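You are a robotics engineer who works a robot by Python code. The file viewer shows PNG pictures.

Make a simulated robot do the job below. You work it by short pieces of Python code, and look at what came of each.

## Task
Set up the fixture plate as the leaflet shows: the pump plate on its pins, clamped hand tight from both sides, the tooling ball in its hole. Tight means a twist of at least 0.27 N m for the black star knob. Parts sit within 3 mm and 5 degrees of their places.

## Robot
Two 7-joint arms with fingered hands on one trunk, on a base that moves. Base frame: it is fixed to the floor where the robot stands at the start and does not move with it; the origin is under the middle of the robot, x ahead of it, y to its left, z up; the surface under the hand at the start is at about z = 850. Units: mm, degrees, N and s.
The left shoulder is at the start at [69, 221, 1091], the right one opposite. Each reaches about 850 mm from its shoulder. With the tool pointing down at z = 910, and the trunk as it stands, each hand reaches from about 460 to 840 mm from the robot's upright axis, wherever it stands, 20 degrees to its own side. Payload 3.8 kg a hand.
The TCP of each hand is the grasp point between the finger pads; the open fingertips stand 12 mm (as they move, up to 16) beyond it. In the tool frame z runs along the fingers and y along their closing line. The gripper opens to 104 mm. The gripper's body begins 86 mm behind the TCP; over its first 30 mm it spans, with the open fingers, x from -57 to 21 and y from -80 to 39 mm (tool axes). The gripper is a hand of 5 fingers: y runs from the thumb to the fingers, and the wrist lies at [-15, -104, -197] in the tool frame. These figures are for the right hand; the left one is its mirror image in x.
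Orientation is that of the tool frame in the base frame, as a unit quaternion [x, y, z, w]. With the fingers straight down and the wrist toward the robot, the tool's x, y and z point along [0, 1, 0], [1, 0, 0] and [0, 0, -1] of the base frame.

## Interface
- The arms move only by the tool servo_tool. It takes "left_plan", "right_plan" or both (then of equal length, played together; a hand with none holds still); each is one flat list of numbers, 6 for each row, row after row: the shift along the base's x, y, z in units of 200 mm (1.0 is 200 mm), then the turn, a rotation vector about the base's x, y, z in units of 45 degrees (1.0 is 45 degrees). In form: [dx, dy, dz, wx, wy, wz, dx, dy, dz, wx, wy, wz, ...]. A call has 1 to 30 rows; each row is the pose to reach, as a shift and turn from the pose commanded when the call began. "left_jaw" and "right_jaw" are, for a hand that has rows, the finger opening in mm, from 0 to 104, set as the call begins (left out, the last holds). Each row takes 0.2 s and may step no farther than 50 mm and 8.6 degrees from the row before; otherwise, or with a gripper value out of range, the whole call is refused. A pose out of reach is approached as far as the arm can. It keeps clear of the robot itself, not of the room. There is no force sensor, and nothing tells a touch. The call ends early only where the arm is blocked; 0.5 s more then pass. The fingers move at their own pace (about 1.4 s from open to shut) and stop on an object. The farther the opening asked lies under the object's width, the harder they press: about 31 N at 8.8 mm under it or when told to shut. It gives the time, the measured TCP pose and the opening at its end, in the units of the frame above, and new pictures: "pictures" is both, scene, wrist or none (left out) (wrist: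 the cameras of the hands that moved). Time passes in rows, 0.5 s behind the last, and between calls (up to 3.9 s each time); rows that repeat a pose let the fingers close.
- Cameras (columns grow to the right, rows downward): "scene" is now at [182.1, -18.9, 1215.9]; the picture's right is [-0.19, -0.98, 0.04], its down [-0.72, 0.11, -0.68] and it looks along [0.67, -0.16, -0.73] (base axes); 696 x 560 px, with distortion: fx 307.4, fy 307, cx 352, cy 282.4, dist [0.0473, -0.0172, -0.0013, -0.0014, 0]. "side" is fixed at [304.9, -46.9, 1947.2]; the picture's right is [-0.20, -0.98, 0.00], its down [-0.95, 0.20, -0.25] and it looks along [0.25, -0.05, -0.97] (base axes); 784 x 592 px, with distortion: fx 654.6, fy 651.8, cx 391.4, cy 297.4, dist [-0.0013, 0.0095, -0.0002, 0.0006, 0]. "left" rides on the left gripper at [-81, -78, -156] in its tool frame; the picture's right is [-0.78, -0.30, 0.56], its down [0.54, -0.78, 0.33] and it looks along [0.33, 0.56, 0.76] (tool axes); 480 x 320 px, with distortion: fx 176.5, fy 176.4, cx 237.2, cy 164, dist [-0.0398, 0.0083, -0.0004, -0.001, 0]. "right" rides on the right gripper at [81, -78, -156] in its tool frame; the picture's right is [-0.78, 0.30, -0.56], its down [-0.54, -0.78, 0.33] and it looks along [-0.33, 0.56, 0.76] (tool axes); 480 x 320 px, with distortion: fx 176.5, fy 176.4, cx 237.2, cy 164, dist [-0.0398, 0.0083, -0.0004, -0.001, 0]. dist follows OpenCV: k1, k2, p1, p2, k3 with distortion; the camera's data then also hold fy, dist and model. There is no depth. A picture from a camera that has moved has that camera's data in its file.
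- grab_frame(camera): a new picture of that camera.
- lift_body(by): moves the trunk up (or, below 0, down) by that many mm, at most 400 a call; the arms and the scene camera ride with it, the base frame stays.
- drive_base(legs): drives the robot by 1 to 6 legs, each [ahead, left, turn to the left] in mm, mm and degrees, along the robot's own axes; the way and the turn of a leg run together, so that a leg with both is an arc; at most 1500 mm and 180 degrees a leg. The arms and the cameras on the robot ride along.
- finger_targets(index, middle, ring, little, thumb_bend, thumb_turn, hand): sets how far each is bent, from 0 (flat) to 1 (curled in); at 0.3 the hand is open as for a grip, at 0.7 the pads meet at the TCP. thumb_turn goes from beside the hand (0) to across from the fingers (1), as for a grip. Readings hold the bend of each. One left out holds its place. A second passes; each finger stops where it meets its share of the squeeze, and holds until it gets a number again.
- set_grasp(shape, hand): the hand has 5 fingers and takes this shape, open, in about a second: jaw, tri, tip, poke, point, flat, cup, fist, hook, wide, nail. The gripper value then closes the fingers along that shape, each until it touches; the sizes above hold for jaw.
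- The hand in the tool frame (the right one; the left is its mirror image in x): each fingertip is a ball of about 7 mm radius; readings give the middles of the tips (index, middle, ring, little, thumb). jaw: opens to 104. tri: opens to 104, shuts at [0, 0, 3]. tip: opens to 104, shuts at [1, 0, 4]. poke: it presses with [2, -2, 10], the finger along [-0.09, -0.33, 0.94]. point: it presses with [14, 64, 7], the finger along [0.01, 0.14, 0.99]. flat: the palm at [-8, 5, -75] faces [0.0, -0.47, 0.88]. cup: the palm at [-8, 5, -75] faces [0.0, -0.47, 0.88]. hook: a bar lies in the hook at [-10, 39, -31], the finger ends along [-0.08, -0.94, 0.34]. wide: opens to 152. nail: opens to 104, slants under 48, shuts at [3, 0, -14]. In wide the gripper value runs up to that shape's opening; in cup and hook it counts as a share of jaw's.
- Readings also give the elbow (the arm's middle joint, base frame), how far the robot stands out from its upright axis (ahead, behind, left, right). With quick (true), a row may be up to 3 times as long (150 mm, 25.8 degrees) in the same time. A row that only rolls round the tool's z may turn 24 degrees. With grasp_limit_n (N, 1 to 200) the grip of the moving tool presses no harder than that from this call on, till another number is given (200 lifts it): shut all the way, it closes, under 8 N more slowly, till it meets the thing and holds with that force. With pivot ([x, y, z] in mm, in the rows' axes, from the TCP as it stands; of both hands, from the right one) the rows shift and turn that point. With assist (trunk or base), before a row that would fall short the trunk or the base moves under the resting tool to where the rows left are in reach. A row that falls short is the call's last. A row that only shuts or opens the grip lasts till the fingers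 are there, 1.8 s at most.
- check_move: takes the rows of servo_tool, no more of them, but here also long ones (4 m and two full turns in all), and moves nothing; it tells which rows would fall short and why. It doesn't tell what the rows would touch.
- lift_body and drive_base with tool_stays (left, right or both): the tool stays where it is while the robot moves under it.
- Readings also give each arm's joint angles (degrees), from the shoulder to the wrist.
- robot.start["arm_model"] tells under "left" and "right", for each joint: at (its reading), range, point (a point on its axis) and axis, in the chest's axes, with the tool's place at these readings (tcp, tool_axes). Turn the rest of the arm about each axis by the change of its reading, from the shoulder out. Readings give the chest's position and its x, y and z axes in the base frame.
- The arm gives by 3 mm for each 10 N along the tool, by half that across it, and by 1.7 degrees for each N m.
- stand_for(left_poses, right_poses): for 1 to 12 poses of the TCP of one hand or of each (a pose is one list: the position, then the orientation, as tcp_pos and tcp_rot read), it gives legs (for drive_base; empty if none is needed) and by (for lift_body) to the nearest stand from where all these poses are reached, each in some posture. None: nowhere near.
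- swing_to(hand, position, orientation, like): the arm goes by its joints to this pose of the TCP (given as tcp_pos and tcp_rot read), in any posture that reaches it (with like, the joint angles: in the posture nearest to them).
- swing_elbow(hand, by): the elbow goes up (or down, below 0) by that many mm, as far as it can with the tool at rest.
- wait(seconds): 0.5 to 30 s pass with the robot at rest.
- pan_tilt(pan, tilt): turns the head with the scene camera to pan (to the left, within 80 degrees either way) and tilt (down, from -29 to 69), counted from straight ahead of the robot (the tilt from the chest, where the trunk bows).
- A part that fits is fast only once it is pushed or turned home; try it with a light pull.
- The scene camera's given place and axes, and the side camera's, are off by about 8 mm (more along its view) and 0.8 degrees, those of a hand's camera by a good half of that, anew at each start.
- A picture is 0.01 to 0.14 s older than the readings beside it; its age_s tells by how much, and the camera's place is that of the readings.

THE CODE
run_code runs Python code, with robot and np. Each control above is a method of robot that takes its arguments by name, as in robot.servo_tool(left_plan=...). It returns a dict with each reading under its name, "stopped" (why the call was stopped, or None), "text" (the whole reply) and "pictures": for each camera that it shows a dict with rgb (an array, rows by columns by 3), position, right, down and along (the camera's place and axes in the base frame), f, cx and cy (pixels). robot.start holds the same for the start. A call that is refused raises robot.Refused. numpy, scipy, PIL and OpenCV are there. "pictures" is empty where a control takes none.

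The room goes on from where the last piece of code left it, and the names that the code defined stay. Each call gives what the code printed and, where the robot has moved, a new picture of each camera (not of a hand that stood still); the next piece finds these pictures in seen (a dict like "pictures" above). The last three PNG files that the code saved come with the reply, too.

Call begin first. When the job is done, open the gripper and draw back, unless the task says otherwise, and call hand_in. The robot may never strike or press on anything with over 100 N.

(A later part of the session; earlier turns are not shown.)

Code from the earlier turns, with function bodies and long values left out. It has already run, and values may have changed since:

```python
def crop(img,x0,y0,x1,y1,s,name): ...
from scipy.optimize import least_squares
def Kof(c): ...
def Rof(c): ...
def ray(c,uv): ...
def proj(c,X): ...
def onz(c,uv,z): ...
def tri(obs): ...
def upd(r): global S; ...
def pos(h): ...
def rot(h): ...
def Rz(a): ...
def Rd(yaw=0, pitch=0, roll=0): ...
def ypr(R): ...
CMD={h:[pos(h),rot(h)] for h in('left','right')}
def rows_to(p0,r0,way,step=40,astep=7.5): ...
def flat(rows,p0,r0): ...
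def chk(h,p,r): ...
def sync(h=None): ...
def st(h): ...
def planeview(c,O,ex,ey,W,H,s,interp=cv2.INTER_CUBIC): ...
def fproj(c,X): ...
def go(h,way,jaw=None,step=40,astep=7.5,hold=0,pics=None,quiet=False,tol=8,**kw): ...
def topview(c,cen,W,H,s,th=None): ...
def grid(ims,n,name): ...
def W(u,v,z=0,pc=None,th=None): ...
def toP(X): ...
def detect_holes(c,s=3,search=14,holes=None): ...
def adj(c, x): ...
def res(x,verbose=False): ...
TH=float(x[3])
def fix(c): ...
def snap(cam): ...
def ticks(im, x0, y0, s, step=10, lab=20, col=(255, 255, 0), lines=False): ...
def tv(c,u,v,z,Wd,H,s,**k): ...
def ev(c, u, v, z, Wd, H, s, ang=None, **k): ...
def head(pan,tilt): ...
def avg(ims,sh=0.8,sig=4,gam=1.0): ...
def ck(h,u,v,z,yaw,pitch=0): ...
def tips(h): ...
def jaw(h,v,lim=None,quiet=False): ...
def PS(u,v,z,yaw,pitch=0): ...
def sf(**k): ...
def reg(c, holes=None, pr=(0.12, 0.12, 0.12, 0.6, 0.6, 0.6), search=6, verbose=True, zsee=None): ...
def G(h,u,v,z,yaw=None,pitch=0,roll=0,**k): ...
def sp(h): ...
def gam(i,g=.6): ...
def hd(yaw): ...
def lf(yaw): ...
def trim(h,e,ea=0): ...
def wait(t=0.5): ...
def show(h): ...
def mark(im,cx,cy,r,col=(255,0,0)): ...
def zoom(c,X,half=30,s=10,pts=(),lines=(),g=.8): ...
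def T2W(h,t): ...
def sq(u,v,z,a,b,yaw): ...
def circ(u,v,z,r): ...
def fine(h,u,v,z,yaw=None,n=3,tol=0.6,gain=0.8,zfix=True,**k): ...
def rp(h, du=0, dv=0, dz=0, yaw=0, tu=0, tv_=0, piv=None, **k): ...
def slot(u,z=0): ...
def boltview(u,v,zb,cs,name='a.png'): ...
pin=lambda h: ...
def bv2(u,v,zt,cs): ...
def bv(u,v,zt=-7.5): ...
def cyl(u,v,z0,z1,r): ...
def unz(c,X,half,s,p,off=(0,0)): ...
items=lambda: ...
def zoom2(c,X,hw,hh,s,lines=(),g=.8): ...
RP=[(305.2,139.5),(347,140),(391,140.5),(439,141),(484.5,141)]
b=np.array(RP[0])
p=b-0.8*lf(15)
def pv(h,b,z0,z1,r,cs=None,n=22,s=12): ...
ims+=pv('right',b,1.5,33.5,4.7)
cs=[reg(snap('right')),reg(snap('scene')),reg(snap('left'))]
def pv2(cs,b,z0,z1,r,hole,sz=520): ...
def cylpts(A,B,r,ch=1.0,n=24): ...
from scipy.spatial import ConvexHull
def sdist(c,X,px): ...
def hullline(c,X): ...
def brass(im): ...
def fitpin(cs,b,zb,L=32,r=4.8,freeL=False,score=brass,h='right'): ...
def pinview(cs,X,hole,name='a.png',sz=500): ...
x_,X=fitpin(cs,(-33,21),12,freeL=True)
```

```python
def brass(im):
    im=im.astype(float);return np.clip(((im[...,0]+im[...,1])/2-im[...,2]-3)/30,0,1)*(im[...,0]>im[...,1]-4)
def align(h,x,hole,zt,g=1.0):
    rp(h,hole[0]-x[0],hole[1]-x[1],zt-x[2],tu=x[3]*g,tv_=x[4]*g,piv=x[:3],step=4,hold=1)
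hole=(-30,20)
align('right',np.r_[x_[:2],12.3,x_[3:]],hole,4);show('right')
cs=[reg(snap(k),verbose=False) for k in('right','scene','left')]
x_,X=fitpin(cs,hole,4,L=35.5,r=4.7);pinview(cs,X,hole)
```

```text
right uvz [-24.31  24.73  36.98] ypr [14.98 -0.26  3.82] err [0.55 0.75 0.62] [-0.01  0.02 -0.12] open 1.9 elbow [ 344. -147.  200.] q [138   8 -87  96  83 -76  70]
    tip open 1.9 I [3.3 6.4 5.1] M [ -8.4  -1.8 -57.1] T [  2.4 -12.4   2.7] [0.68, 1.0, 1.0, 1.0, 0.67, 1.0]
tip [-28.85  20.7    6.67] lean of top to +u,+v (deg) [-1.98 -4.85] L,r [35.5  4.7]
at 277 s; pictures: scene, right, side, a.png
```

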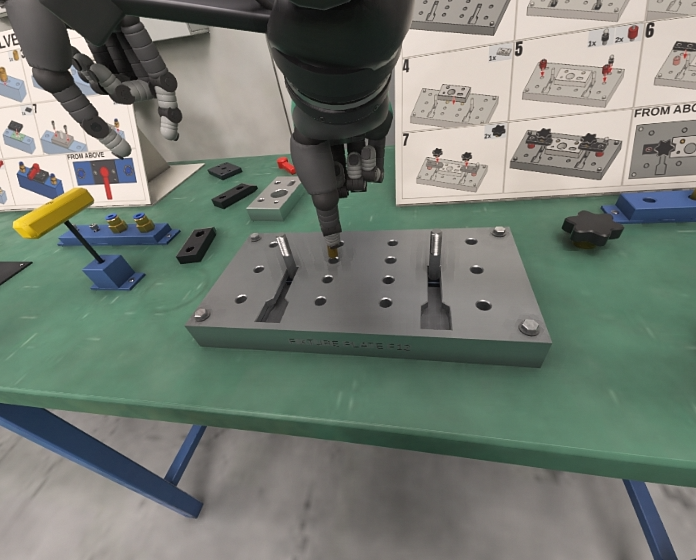

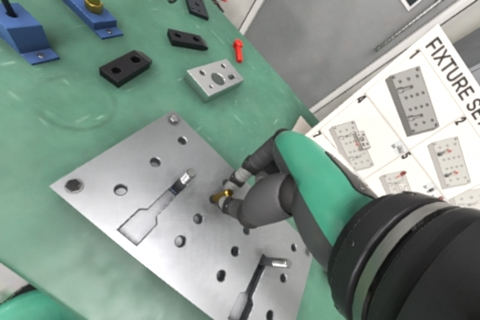

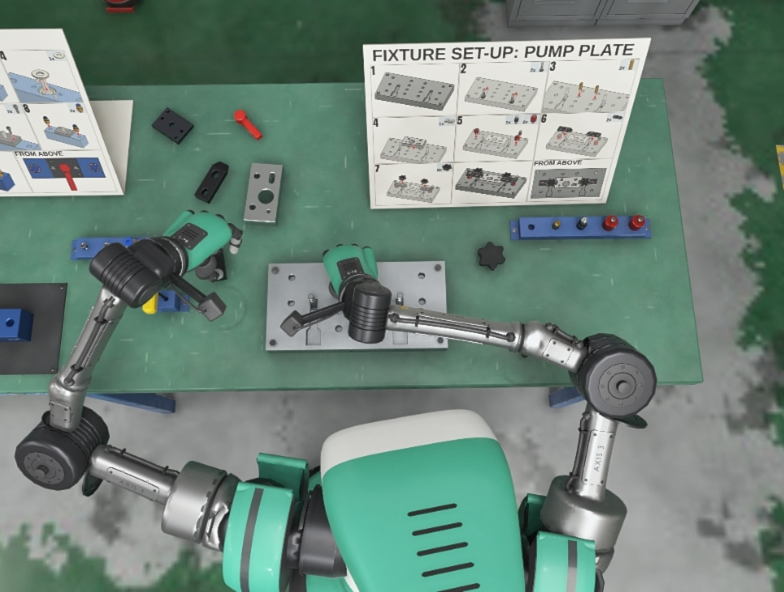

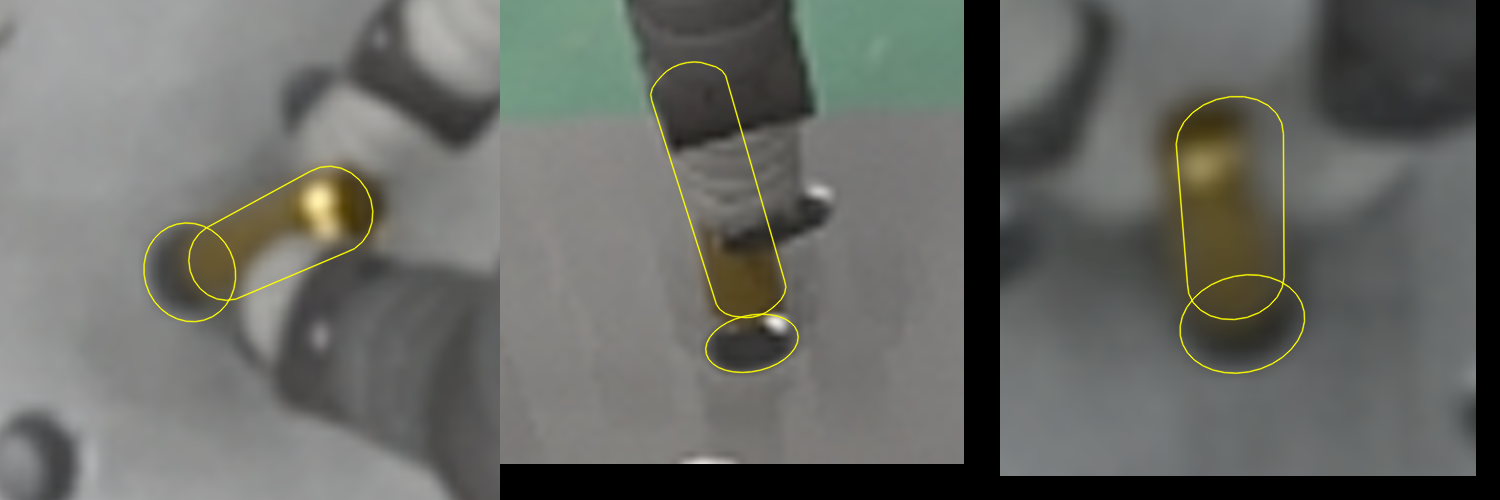

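```python
rp('right',-0.7,-0.7,-2,hold=1)
ims=[];z=3.5
for dz in(-5,-5,-5):
    z+=dz;rp('right',0,0,dz,step=1.5,hold=1);show('right')
    ims+=[[zoom(snap(k),W(*hole,10),n,s,[],cyl(*hole,0,z+35,4.7)) for k,n,s in(('right',22,9),('left',16,12))]]
grid([a for a,b in ims]+[b for a,b in ims],3,'a.png')
```

```text
right uvz [-24.87  22.8   34.98] ypr [14.98 -0.26  3.82] err [ 0.7  -0.49  0.62] [-0.01  0.02 -0.12] open 1.9 elbow [ 348. -149.  199.] q [138   8 -87  96  83 -76  70]
right uvz [-25.19  23.96  29.68] ypr [14.98 -0.26  3.82] err [0.38 0.67 0.32] [-0.01  0.02 -0.12] open 2.3 elbow [ 346. -148.  196.] q [138   8 -87  97  82 -75  71]
    tip open 2.3 I [0.9 7.  4.3] M [ -8.4  -1.8 -57.1] T [  1.6 -12.7   3.7] [0.66, 1.0, 1.0, 1.0, 0.66, 1.0]
right uvz [-26.4   23.93  24.48] ypr [14.98 -0.26  3.82] err [-0.84  0.65  0.12] [-0.01  0.02 -0.12] open 2.3 elbow [ 346. -146.  194.] q [138   8 -88  97  82 -75  71]
    tip open 2.3 I [0.9 7.  4.3] M [ -8.9  -2.9 -55.8] T [  1.6 -12.7   3.7] [0.66, 0.99, 1.0, 1.0, 0.66, 1.0]
right uvz [-25.6   23.47  19.58] ypr [14.98 -0.26  3.82] err [-0.04  0.19  0.22] [-0.01  0.02 -0.12] open 4.4 elbow [ 349. -148.  191.] q [137   8 -88  97  81 -75  71]
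    tip open 4.4 I [0.9 6.2 3.6] M [ -7.7  -1.9 -57.8] T [ -0.3 -12.6   1.1] [0.68, 1.0, 1.0, 1.0, 0.66, 1.0]
at 282 s; pictures: scene, right, side, a.png
```

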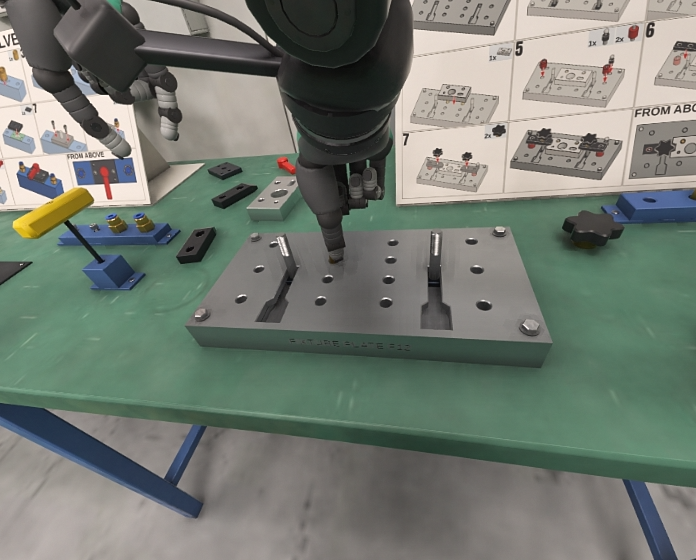

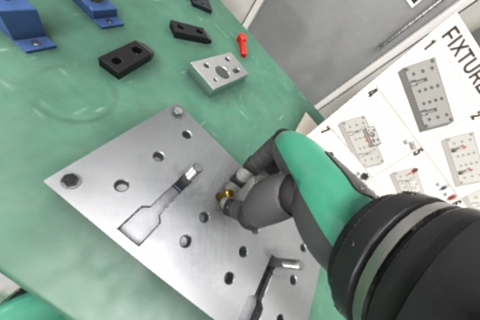

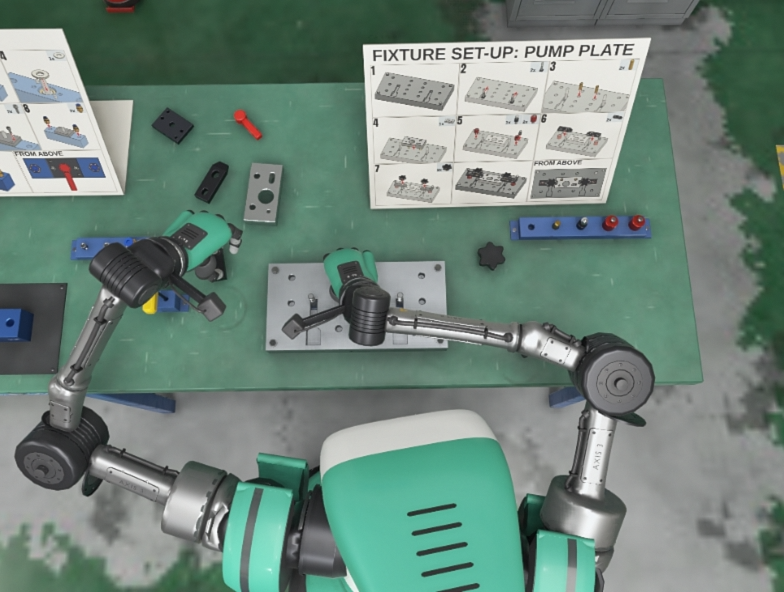

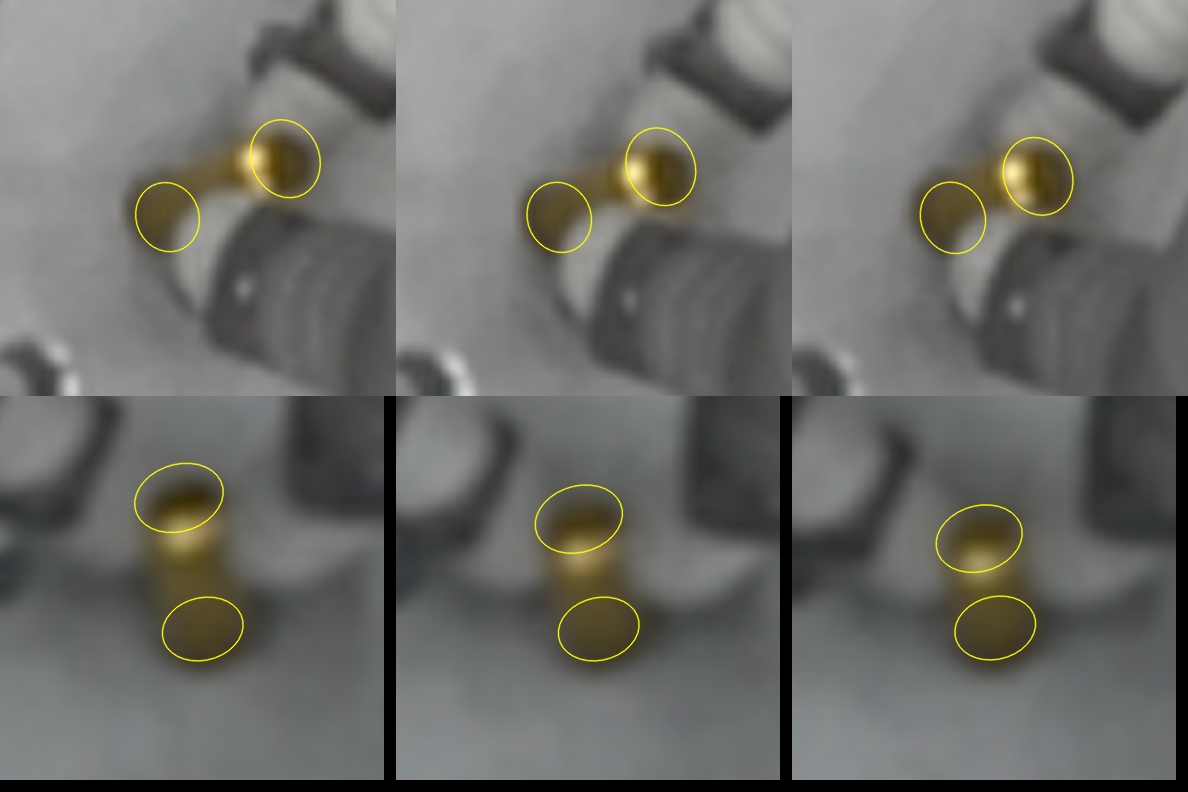

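```python
jaw('right',28);wait(0.5)
rp('right',0,0,75,step=12)
G('right',60,60,100,15)
cs=[reg(snap(k),verbose=False) for k in('scene','left','right')]
grid([gam(ev(c,-30,20,12,30,44,12),.8) for c in cs],3,'a.png')
```

```text
tip 28 -> 30.8 [[-0.7, 22.0, 4.0], [-8.6, -4.0, -48.1], [-25.1, -7.1, -56.0], [-36.4, -9.8, -62.2], [0.0, -22.0, 3.5]] [0.59, 0.94, 0.95, 0.96, 0.58, 1.0] {} None
right uvz [-25.41  23.51  95.08] ypr [14.98 -0.26  3.82] err [0.16 0.23 0.72] [-0.01  0.02 -0.12] open 30.8 elbow [ 337. -158.  217.] q [142   6 -82  89  88 -81  65]
right uvz [ 60.6   60.78 100.88] ypr [15.15 -0.23  0.25] err [0.6  0.78 0.88] [ 0.15 -0.23  0.25] open 30.8 elbow [ 388. -169.  212.] q [142  17 -84  91  89 -81  54]
at 287 s; pictures: scene, right, side, a.png
```

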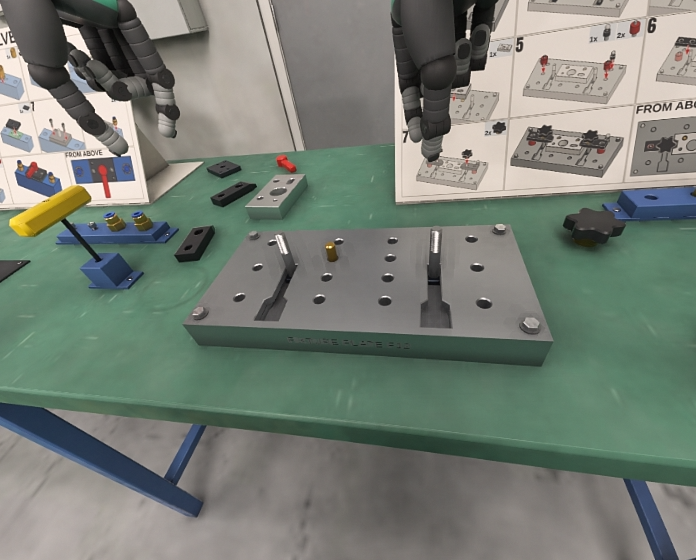

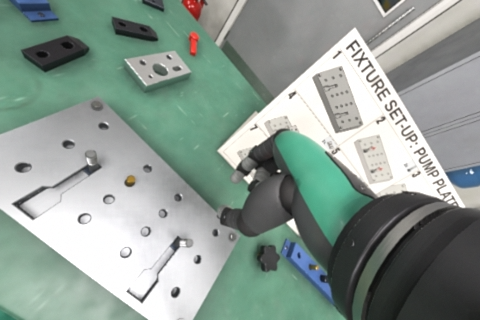

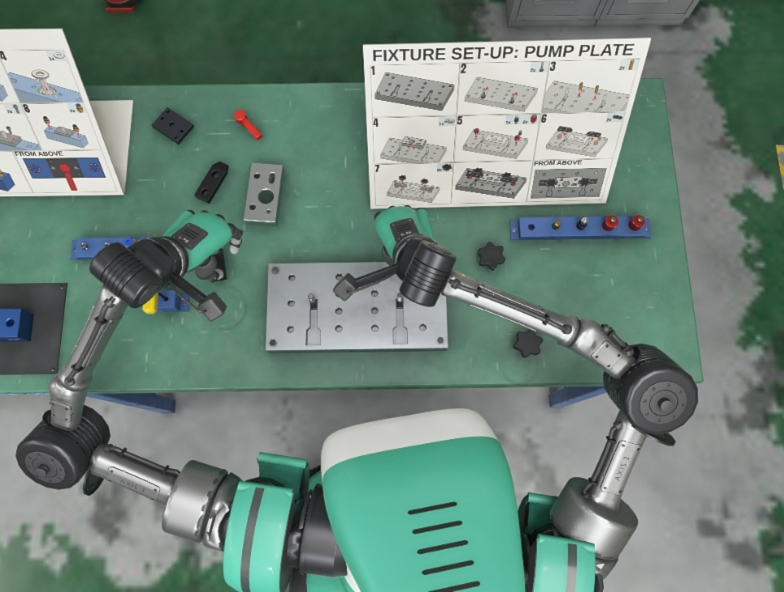

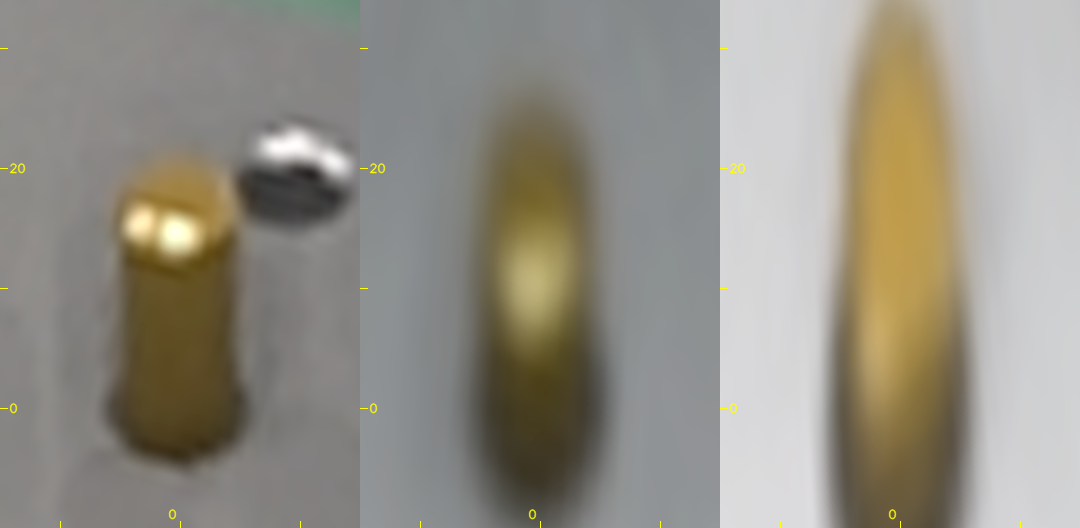

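```python
trim('right',[0.2,0.4,0.4])
b=np.array(RP[1]);p=b-0.8*lf(15)
G('right',*p,100,15,jaw=28)
G('right',*p,30,15,step=20)
G('right',*p,3.9,15,step=8,hold=1)
upd(robot.pan_tilt(pan=-5,tilt=15))
grid(pv('right',b,-12,5.5,4.7),2,'a.png');show('right')
```

```text
right uvz [348.69 140.29 100.18] ypr [15.07 -0.32  0.17] err [0.91 0.08 0.18] [ 0.07 -0.32  0.17] open 30.8 elbow [ 511. -230.  158.] q [132  45 -81  80  92 -79  13]
right uvz [347.68 140.2   30.38] ypr [15.07 -0.32  0.17] err [-0.09 -0.    0.38] [ 0.07 -0.32  0.17] open 30.8 elbow [ 526. -241.  128.] q [128  49 -85  88  89 -71  16]
right uvz [347.09 140.09   5.28] ypr [15.07 -0.32  0.17] err [-0.68 -0.12  1.38] [ 0.07 -0.32  0.17] open 30.8 elbow [ 532. -240.  116.] q [126  51 -85  90  88 -69  17]
    tip open 30.8 I [-0.7 22.   4. ] M [ -8.3  -3.5 -47.2] T [  0.  -22.    3.5] [0.59, 0.93, 0.95, 0.96, 0.58, 1.0]
at 293 s; pictures: scene, right, side, a.png
```

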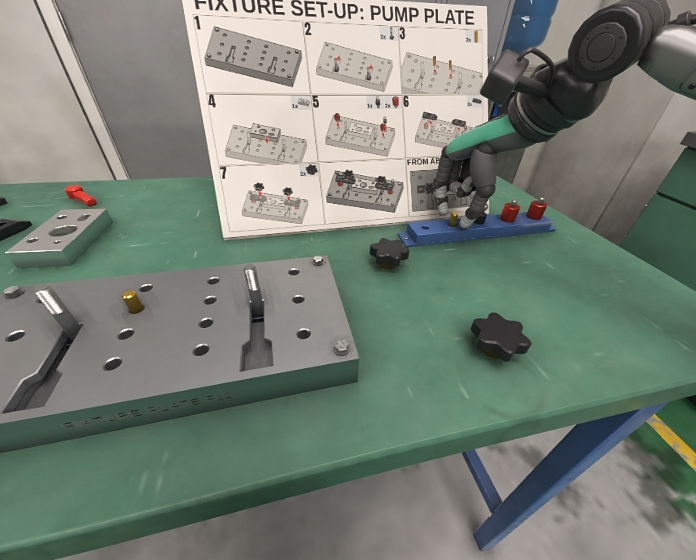

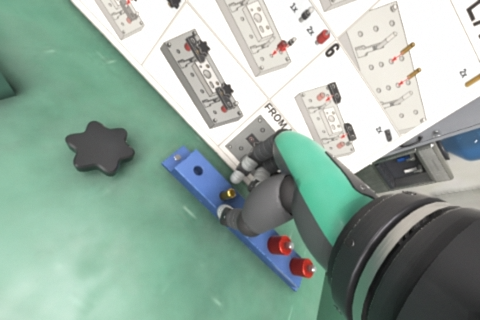

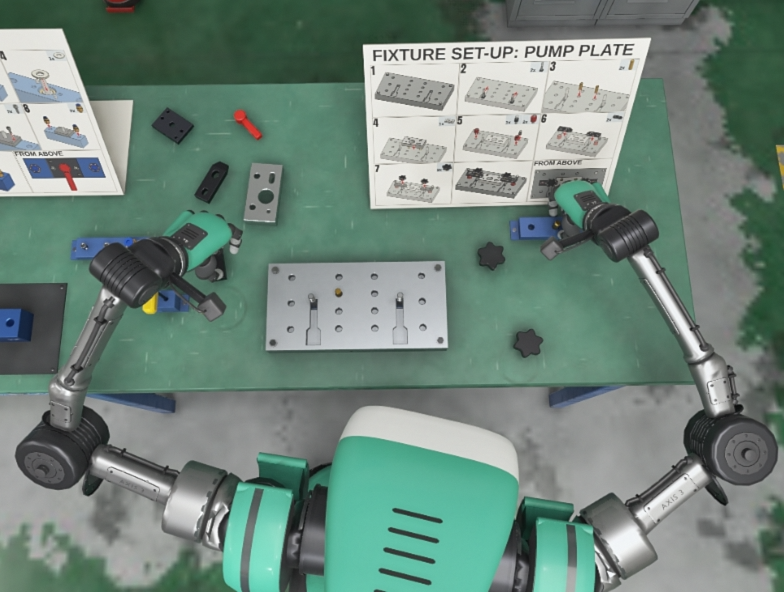

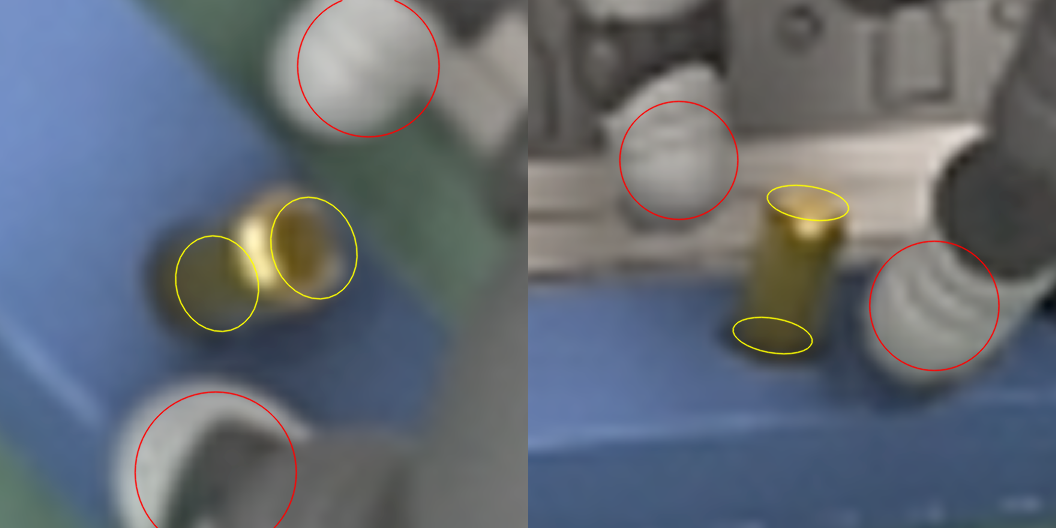

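```python
rp('right',-0.3,-0.3,-0.4,hold=1)
jaw('right',0,lim=6);jaw('right',0,lim=8)
rp('right',0,0,8,step=2);rp('right',0,0,20,step=3);show('right')
G('right',330,120,100,step=20)
upd(robot.pan_tilt(pan=20,tilt=20))
G('left',-130,60,110,-50)
G('right',30,22,100,15,step=35)
hole=(30,20)
G('right',32,22.5,42,15,step=15,hold=1);show('right')
def fitpin(cs,b,zb,L=35,r=4.7,freeL=False,score=brass,h='right'):
    D=[]
    for c in cs:
        u,v=np.round(fproj(c,W(*b,zb+L/2))[0]).astype(int);n=int(c['f']/np.linalg.norm(c['position']-W(*b,zb))*(L/2+10))
        yy,xx=np.mgrid[v-n:v+n,u-n:u+n];m=score(c['rgb'][v-n:v+n,u-n:u+n]);px=np.c_[xx.ravel(),yy.ravel()].astype(float)
        w=np.ones(len(px));t=tips(h)[4];A=T2W(h,t+[0,0,2]);B=T2W(h,t+[0,-24,-34])
        if c['cam']!='left':
            X=cylpts(A+(A-B)/np.linalg.norm(A-B)*10,B,8,3)
            w[(sdist(c,X,px)<0.3)&(m.ravel()<0.5)]=0
        D.append((c,px,m.ravel(),w))
    pp=toP(T2W(h,pin(h)))
    def geo(x):
        d=np.array([x[3],x[4],57.3]);d/=np.linalg.norm(d);A=x[:3];return W(*A),W(*(A+d*(x[5] if freeL else L)))
    def f(x):
        X=cylpts(*geo(x),x[6] if freeL else r,1.2)
        return np.concatenate([(1/(1+np.exp(np.clip(sdist(c,X,px)/0.7,-30,30)))-m)*w for c,px,m,w in D]+[(x[5:]-[L,r])*0.05,x[3:5]*0.15,(x[:2]+x[3:5]/57.3*(pp[2]-x[2])-pp[:2])*0.6])
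    s=least_squares(f,[*b,zb,0,0,L,r],x_scale=1);x=s.x
    print('tip',x[:3],'lean of top to +u,+v (deg)',x[3:5],'L,r',x[5:],'pinch',pp)
    return x,cylpts(*geo(x),x[6] if freeL else r,1.2)
cs=[reg(snap(k)) for k in('right','scene','left')]
x_,X=fitpin(cs,hole,10);pinview(cs,X,hole)
```

```text
right uvz [347.08 140.19   5.48] ypr [15.07 -0.32  0.17] err [-0.4   0.28  1.98] [ 0.07 -0.32  0.17] open 30.8 elbow [ 532. -240.  116.] q [126  50 -85  90  88 -69  17]
tip 0 -> 8.9 [[1.4, 9.2, 4.1], [-8.9, -2.1, -51.3], [-23.4, -7.0, -59.9], [-35.9, -8.0, -66.2], [0.3, -11.9, 1.9]] [0.68, 0.96, 0.98, 0.99, 0.66, 1.0] {} None
tip 0 -> 8.1 [[1.4, 9.2, 4.1], [-7.4, -2.3, -57.8], [-24.6, -6.1, -63.6], [-36.3, -7.3, -70.2], [0.1, -11.4, 3.0]] [0.69, 1.0, 1.0, 1.0, 0.67, 1.0] {} None
right uvz [348.13 139.98  11.58] ypr [15.07 -0.32  0.17] err [0.66 0.07 0.08] [ 0.07 -0.32  0.17] open 8.5 elbow [ 532. -241.  119.] q [126  50 -85  90  88 -70  17]
right uvz [346.95 139.25  30.28] ypr [15.07 -0.32  0.17] err [-0.53 -0.66 -1.22] [ 0.07 -0.32  0.17] open 8.5 elbow [ 525. -238.  134.] q [129  49 -86  88  90 -70  16]
    tip open 8.5 I [-0.1  9.4  2.2] M [ -8.2  -1.7 -58.5] T [  0.1 -11.4   3. ] [0.69, 1.0, 1.0, 1.0, 0.67, 1.0]
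right uvz [328.36 120.1   99.58] ypr [15.07 -0.32  0.17] err [-1.64  0.1  -0.42] [ 0.07 -0.32  0.17] open 7.5 elbow [ 516. -237.  159.] q [134  46 -82  86  92 -79  18]
left uvz [-129.46   61.4   110.48] ypr [-49.95  -0.92  -0.35] err [0.54 1.4  0.48] [ 0.05 -0.92 -0.35] open 30.1 elbow [-395. -191.  118.] q [130  73 -68 105 109 -89  -2]
right uvz [ 29.77  22.76 101.68] ypr [15.07 -0.32  0.17] err [-0.23  0.76  1.68] [ 0.07 -0.32  0.17] open 7.6 elbow [ 375. -172.  227.] q [143  14 -83  96  89 -82  61]
right uvz [31.21 22.72 41.48] ypr [15.07 -0.32  0.17] err [-0.79  0.22 -0.52] [ 0.07 -0.32  0.17] open 7.6 elbow [ 387. -162.  205.] q [138  16 -87 103  83 -78  66]
    tip open 7.6 I [1.  9.9 4.2] M [ -8.2  -1.7 -58.5] T [ -0.3 -10.6   1.9] [0.67, 1.0, 1.0, 1.0, 0.67, 1.0]
reg right 13 rms 0.17 plate seen off by [-0.03  1.19] cam shift [-0.37 -0.22 -0.19]
reg scene 14 rms 0.08 plate seen off by [ 0.09 -0.09] cam shift [ 0.25  0.39 -0.05]
reg left 13 rms 0.1 plate seen off by [-0.19 -2.11] cam shift [ 1.12 -0.51  0.09]
tip [31.51 23.09  8.79] lean of top to +u,+v (deg) [-2.57  0.78] L,r [35.   4.7] pinch [30.95 22.27 38.43]
at 309 s; pictures: scene, right, left, side, a.png
```

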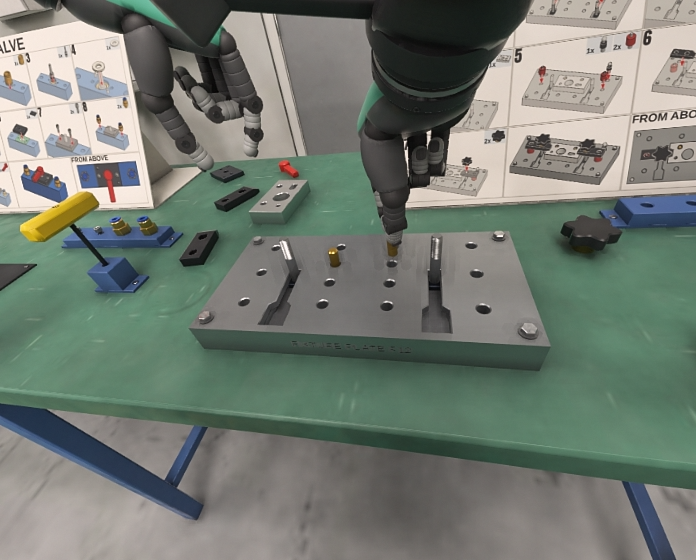

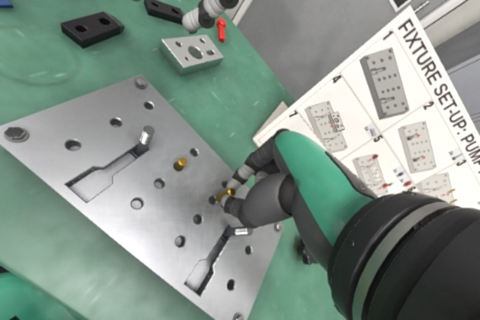

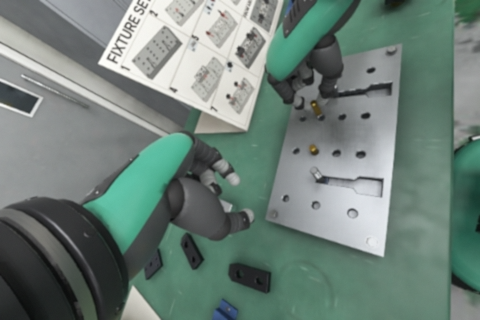

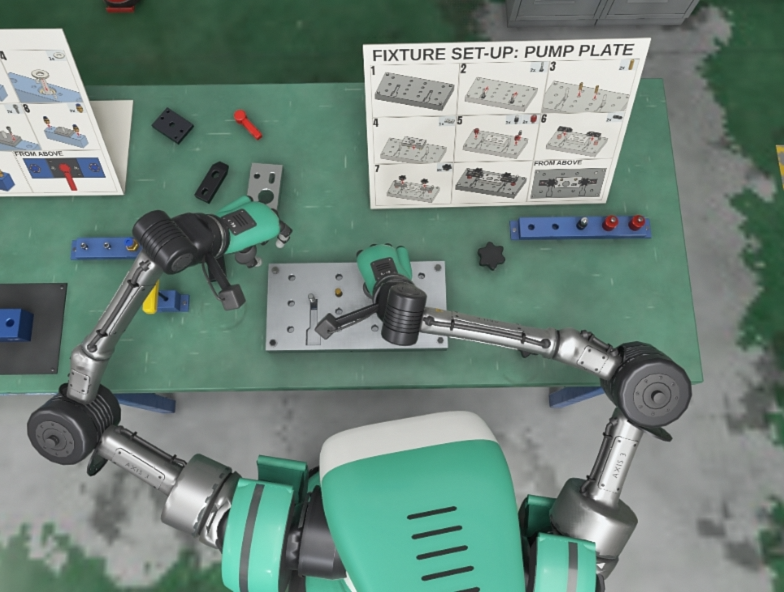

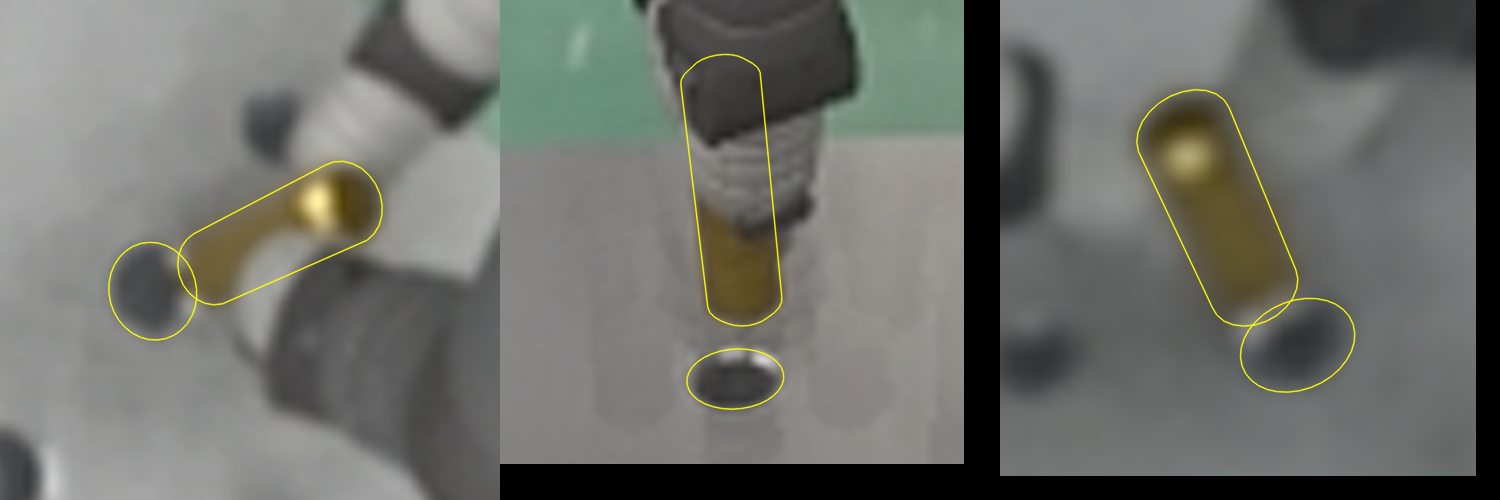

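```python
align('right',x_,hole,3,g=0.8)
cs=[reg(snap(k),verbose=False) for k in('right','scene','left')]
x_,X=fitpin(cs,hole,3);pinview(cs,X,hole)
if np.linalg.norm(x_[:2]-hole)<1.3:
    rp('right',*(np.array(hole)-x_[:2]),-1.5,hold=1)
    ims=[];z=x_[2]-1.5
    for dz in(-6,-6):
        z+=dz;rp('right',0,0,dz,step=1.5,hold=1);show('right')
        ims+=[zoom(snap(k),W(*hole,10),n,s,[],cyl(*hole,0,z+35,4.7)) for k,n,s in(('right',22,9),('left',16,12))]
    grid(ims,4,'b.png')
```

```text
right uvz [30.93 19.82 36.48] ypr [15.09  1.13  1.82] err [-0.75  0.77  0.32] [ 0.07 -0.01 -0.  ] open 7.6 elbow [ 395. -160.  197.] q [137  18 -87 106  81 -77  68]
tip [30.23 19.81  3.54] lean of top to +u,+v (deg) [-0.11  0.45] L,r [35.   4.7] pinch [30.58 19.42 33.43]
right uvz [32.22 19.45 34.08] ypr [14.92  0.96  1.83] err [ 0.77  0.21 -0.58] [-0.1  -0.18  0.01] open 7.6 elbow [ 396. -163.  195.] q [137  18 -87 106  81 -76  68]
right uvz [32.23 19.96 28.18] ypr [14.92  0.96  1.83] err [ 0.78  0.72 -0.48] [-0.1  -0.18  0.01] open 7.9 elbow [ 397. -162.  195.] q [137  18 -87 106  80 -76  69]
    tip open 7.9 I [1.3 9.  3.7] M [ -8.2  -1.7 -58.5] T [ -0.3 -10.6   1.9] [0.68, 1.0, 1.0, 1.0, 0.67, 1.0]
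right uvz [31.87 19.18 22.58] ypr [14.92  0.96  1.83] err [ 0.42 -0.06 -0.08] [-0.1  -0.18  0.01] open 7.9 elbow [ 398. -159.  193.] q [136  18 -88 107  80 -76  70]
    tip open 7.9 I [1.3 9.  3.7] M [ -8.2  -1.7 -58.5] T [ -0.3 -10.6   1.9] [0.68, 1.0, 1.0, 1.0, 0.67, 1.0]
at 313 s; pictures: scene, right, side, a.png, b.png
```

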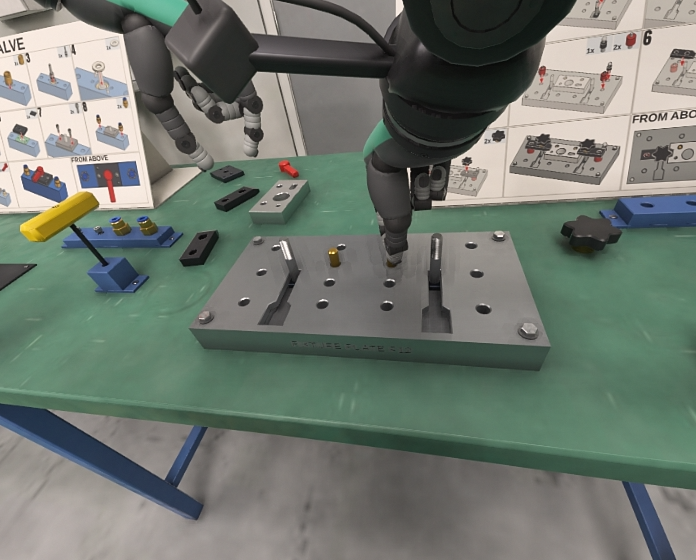

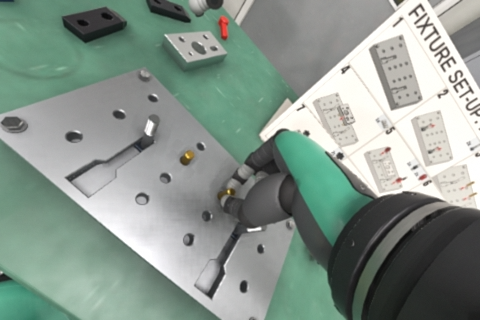

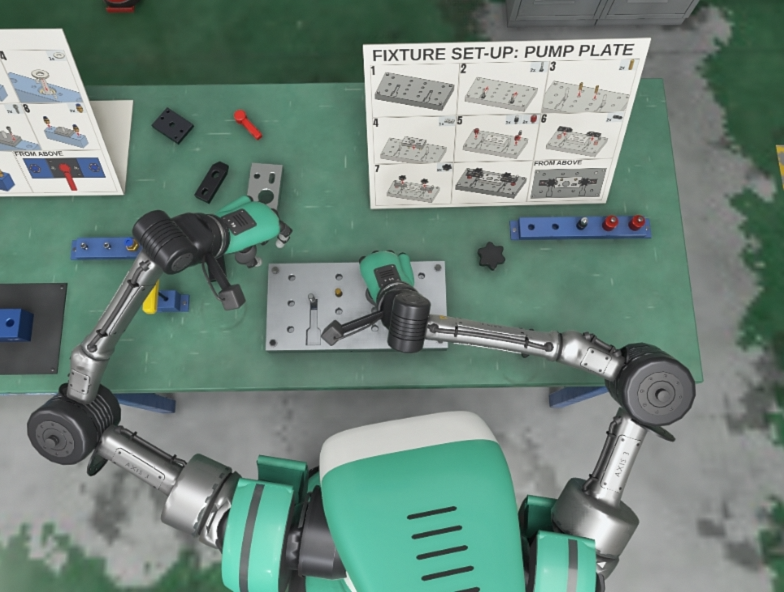

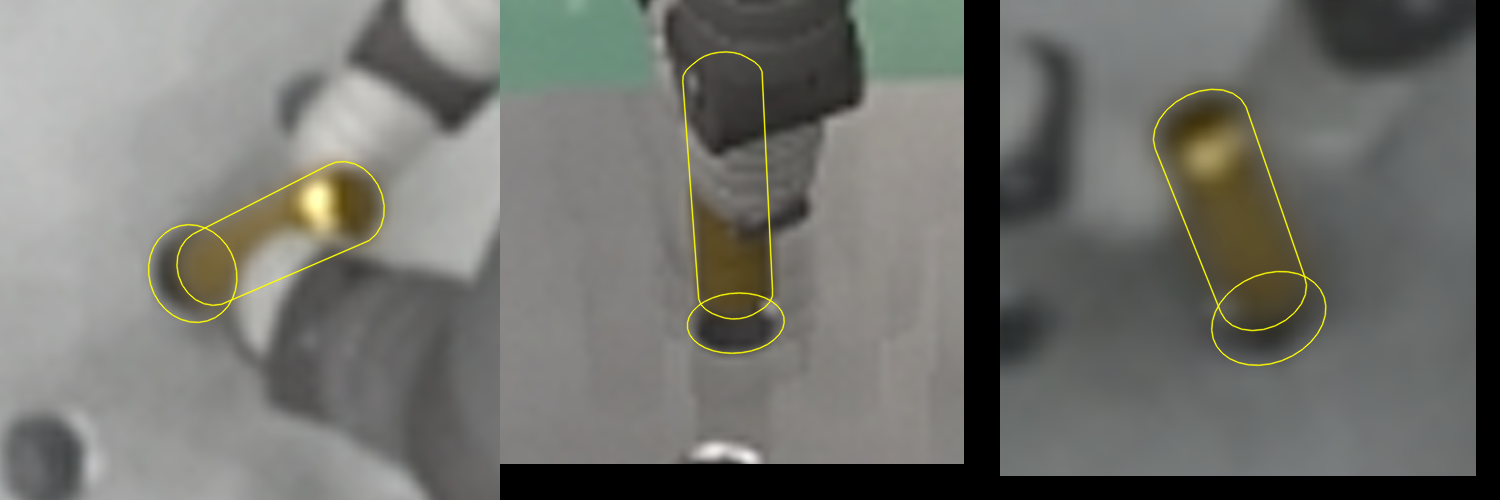

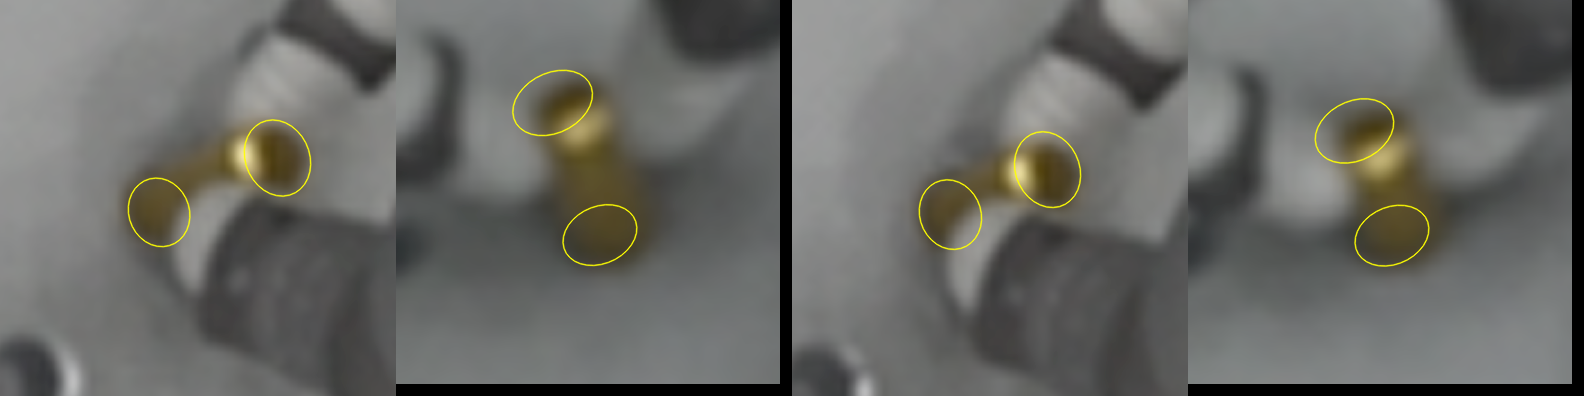

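```python
rp('right',0,0,-4,step=1.5,hold=1);show('right')
jaw('right',28);wait(0.5)
rp('right',0,0,80,step=12)
G('right',240,40,120,30)
c=reg(snap('scene'))
a=[gam(ev(c,u,20,12,30,44,10),.8) for u in(-30,30)]
G('left',-200,120,110,-10)
PP=[snap('left'),snap('side'),head(30,15)]
grid(a,2,'a.png')
grid([gam(tv(k,-170,218,-10,100,140,5),.9) for k in PP],3,'b.png')
```

```text
right uvz [32.87 19.27 18.28] ypr [15.08  1.04  1.74] err [ 1.42  0.02 -0.38] [ 0.07 -0.1  -0.08] open 7.9 elbow [ 395. -161.  186.] q [136  18 -88 107  79 -76  70]
    tip open 7.9 I [1.3 9.  3.7] M [ -8.2  -1.7 -58.5] T [ -0.3 -10.6   1.9] [0.68, 1.0, 1.0, 1.0, 0.67, 1.0]
tip 28 -> 28.7 [[0.5, 21.1, 4.1], [-7.8, -4.1, -47.7], [-24.7, -7.7, -56.1], [-35.9, -8.7, -61.8], [0.6, -21.7, 3.2]] [0.59, 0.94, 0.96, 0.97, 0.58, 1.0] {} None
right uvz [32.54 19.41 98.48] ypr [14.92  1.04  1.91] err [ 1.09  0.17 -0.18] [-0.09 -0.09  0.09] open 28.7 elbow [ 387. -172.  220.] q [142  16 -82  99  88 -81  63]
right uvz [240.17  41.21 119.88] ypr [30.24  0.16 -0.03] err [ 0.17  1.21 -0.12] [ 0.24  0.16 -0.03] open 28.6 elbow [ 519. -239.  163.] q [135  47 -75 101 100 -82  20]
reg scene 14 rms 0.06 plate seen off by [ 0.2  -0.05] cam shift [0.23 0.19 0.09]
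left uvz [-198.97  120.71  109.58] ypr [-9.75 -1.25 -0.39] err [ 1.03  0.71 -0.42] [ 0.25 -1.25 -0.39] open 30.1 elbow [-393. -192.  121.] q [132  73 -72 101  86 -92  27]
at 323 s; pictures: scene, right, left, side, a.png, b.png
```

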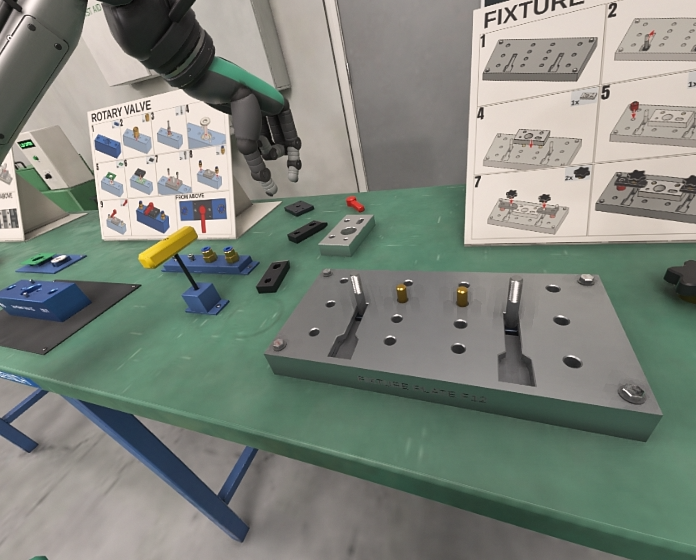

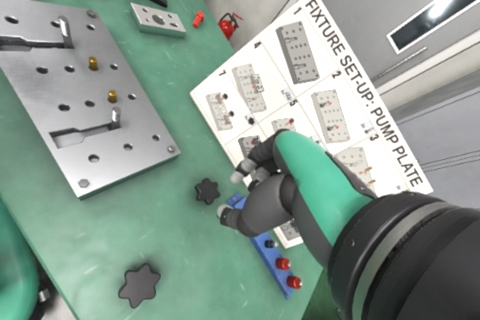

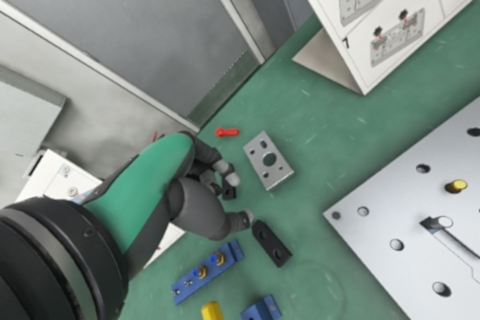

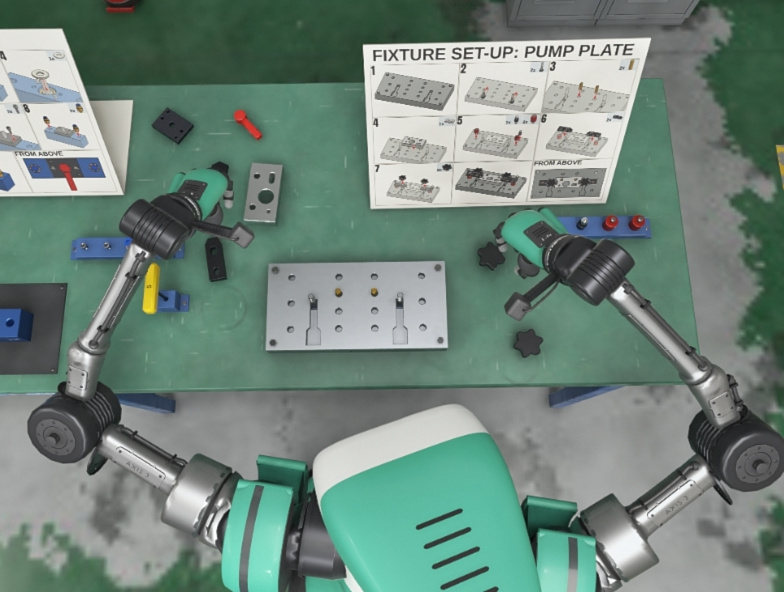

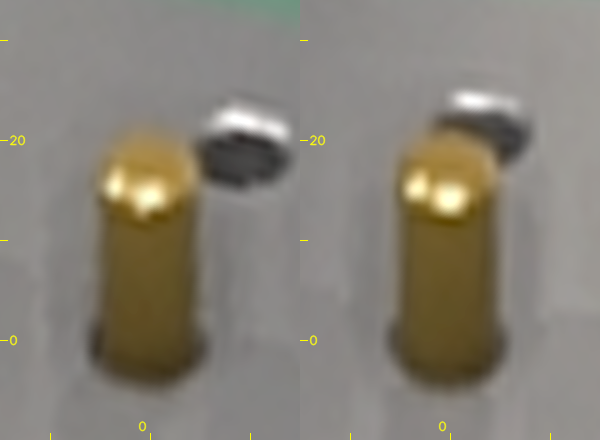

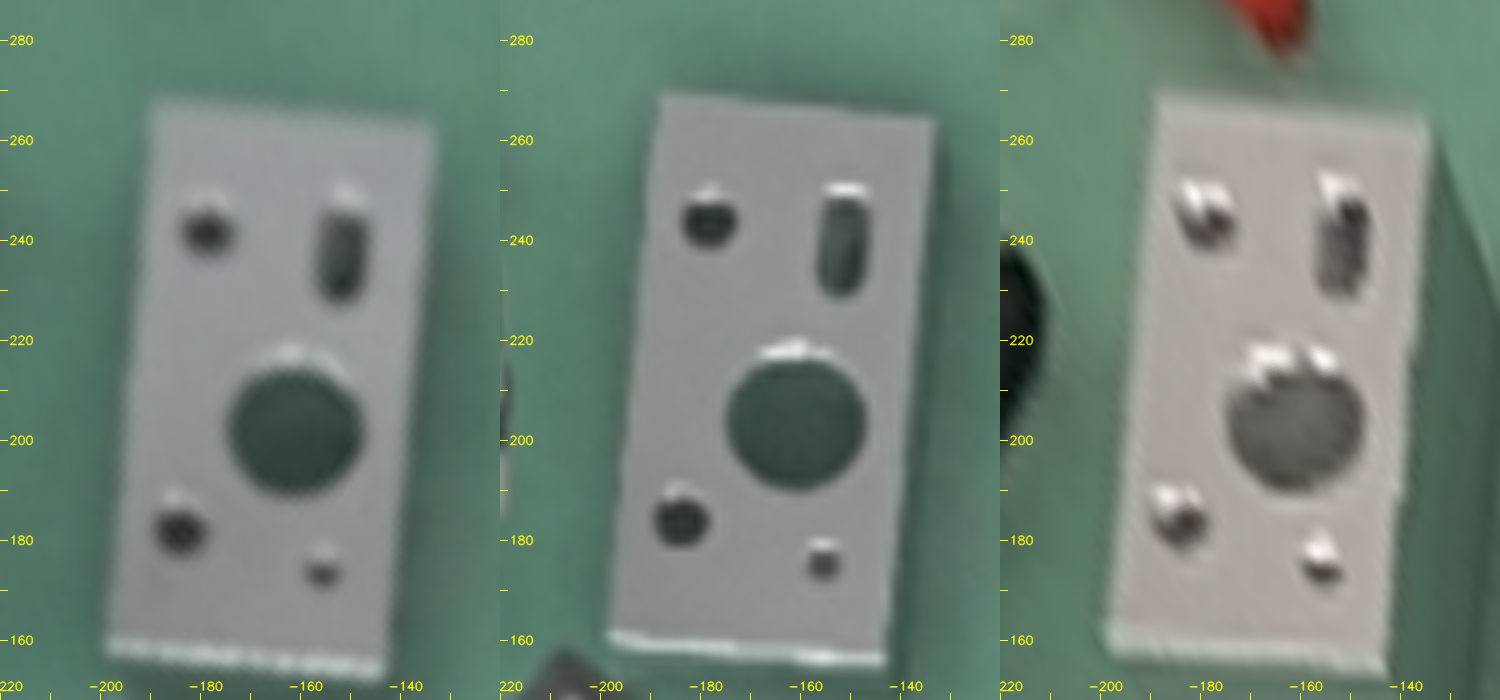

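```python
trim('left',[0.6,0.8,0],0.2)
# take the small standing lean out of my record of the commanded pose
CMD['left'][1]=Rd(TH-10+0.2,-1.0,-0.35)
def ckp(h,way):
    rows=[(W(*w[:3]),Rd(TH+w[3],*(w[4:]))) for w in way]
    r=robot.check_move(**{h+'_plan':flat(rows,*CMD[h])});print(r['text'].split('\n')[0][:500])
ckp('left',[(-166,212,80,30),(-166,212,80,84.6),(-166,212,-15,84.6),(-166,212,80,84.6),(-80,100,90,40),(0,5,90,0),(0,5,17,0)])
ckp('left',[(-258,232,60,62),(-258,232,-18,62)])
ckp('left',[(-250,90,60,-40),(-250,90,60,-85),(-250,90,-18,-85),(-250,90,100,-85),(85,5,100,0),(85,5,33,0)])
```

```text
every row is in reach
every row is in reach
every row is in reach
at 323 s; pictures: scene, side
```

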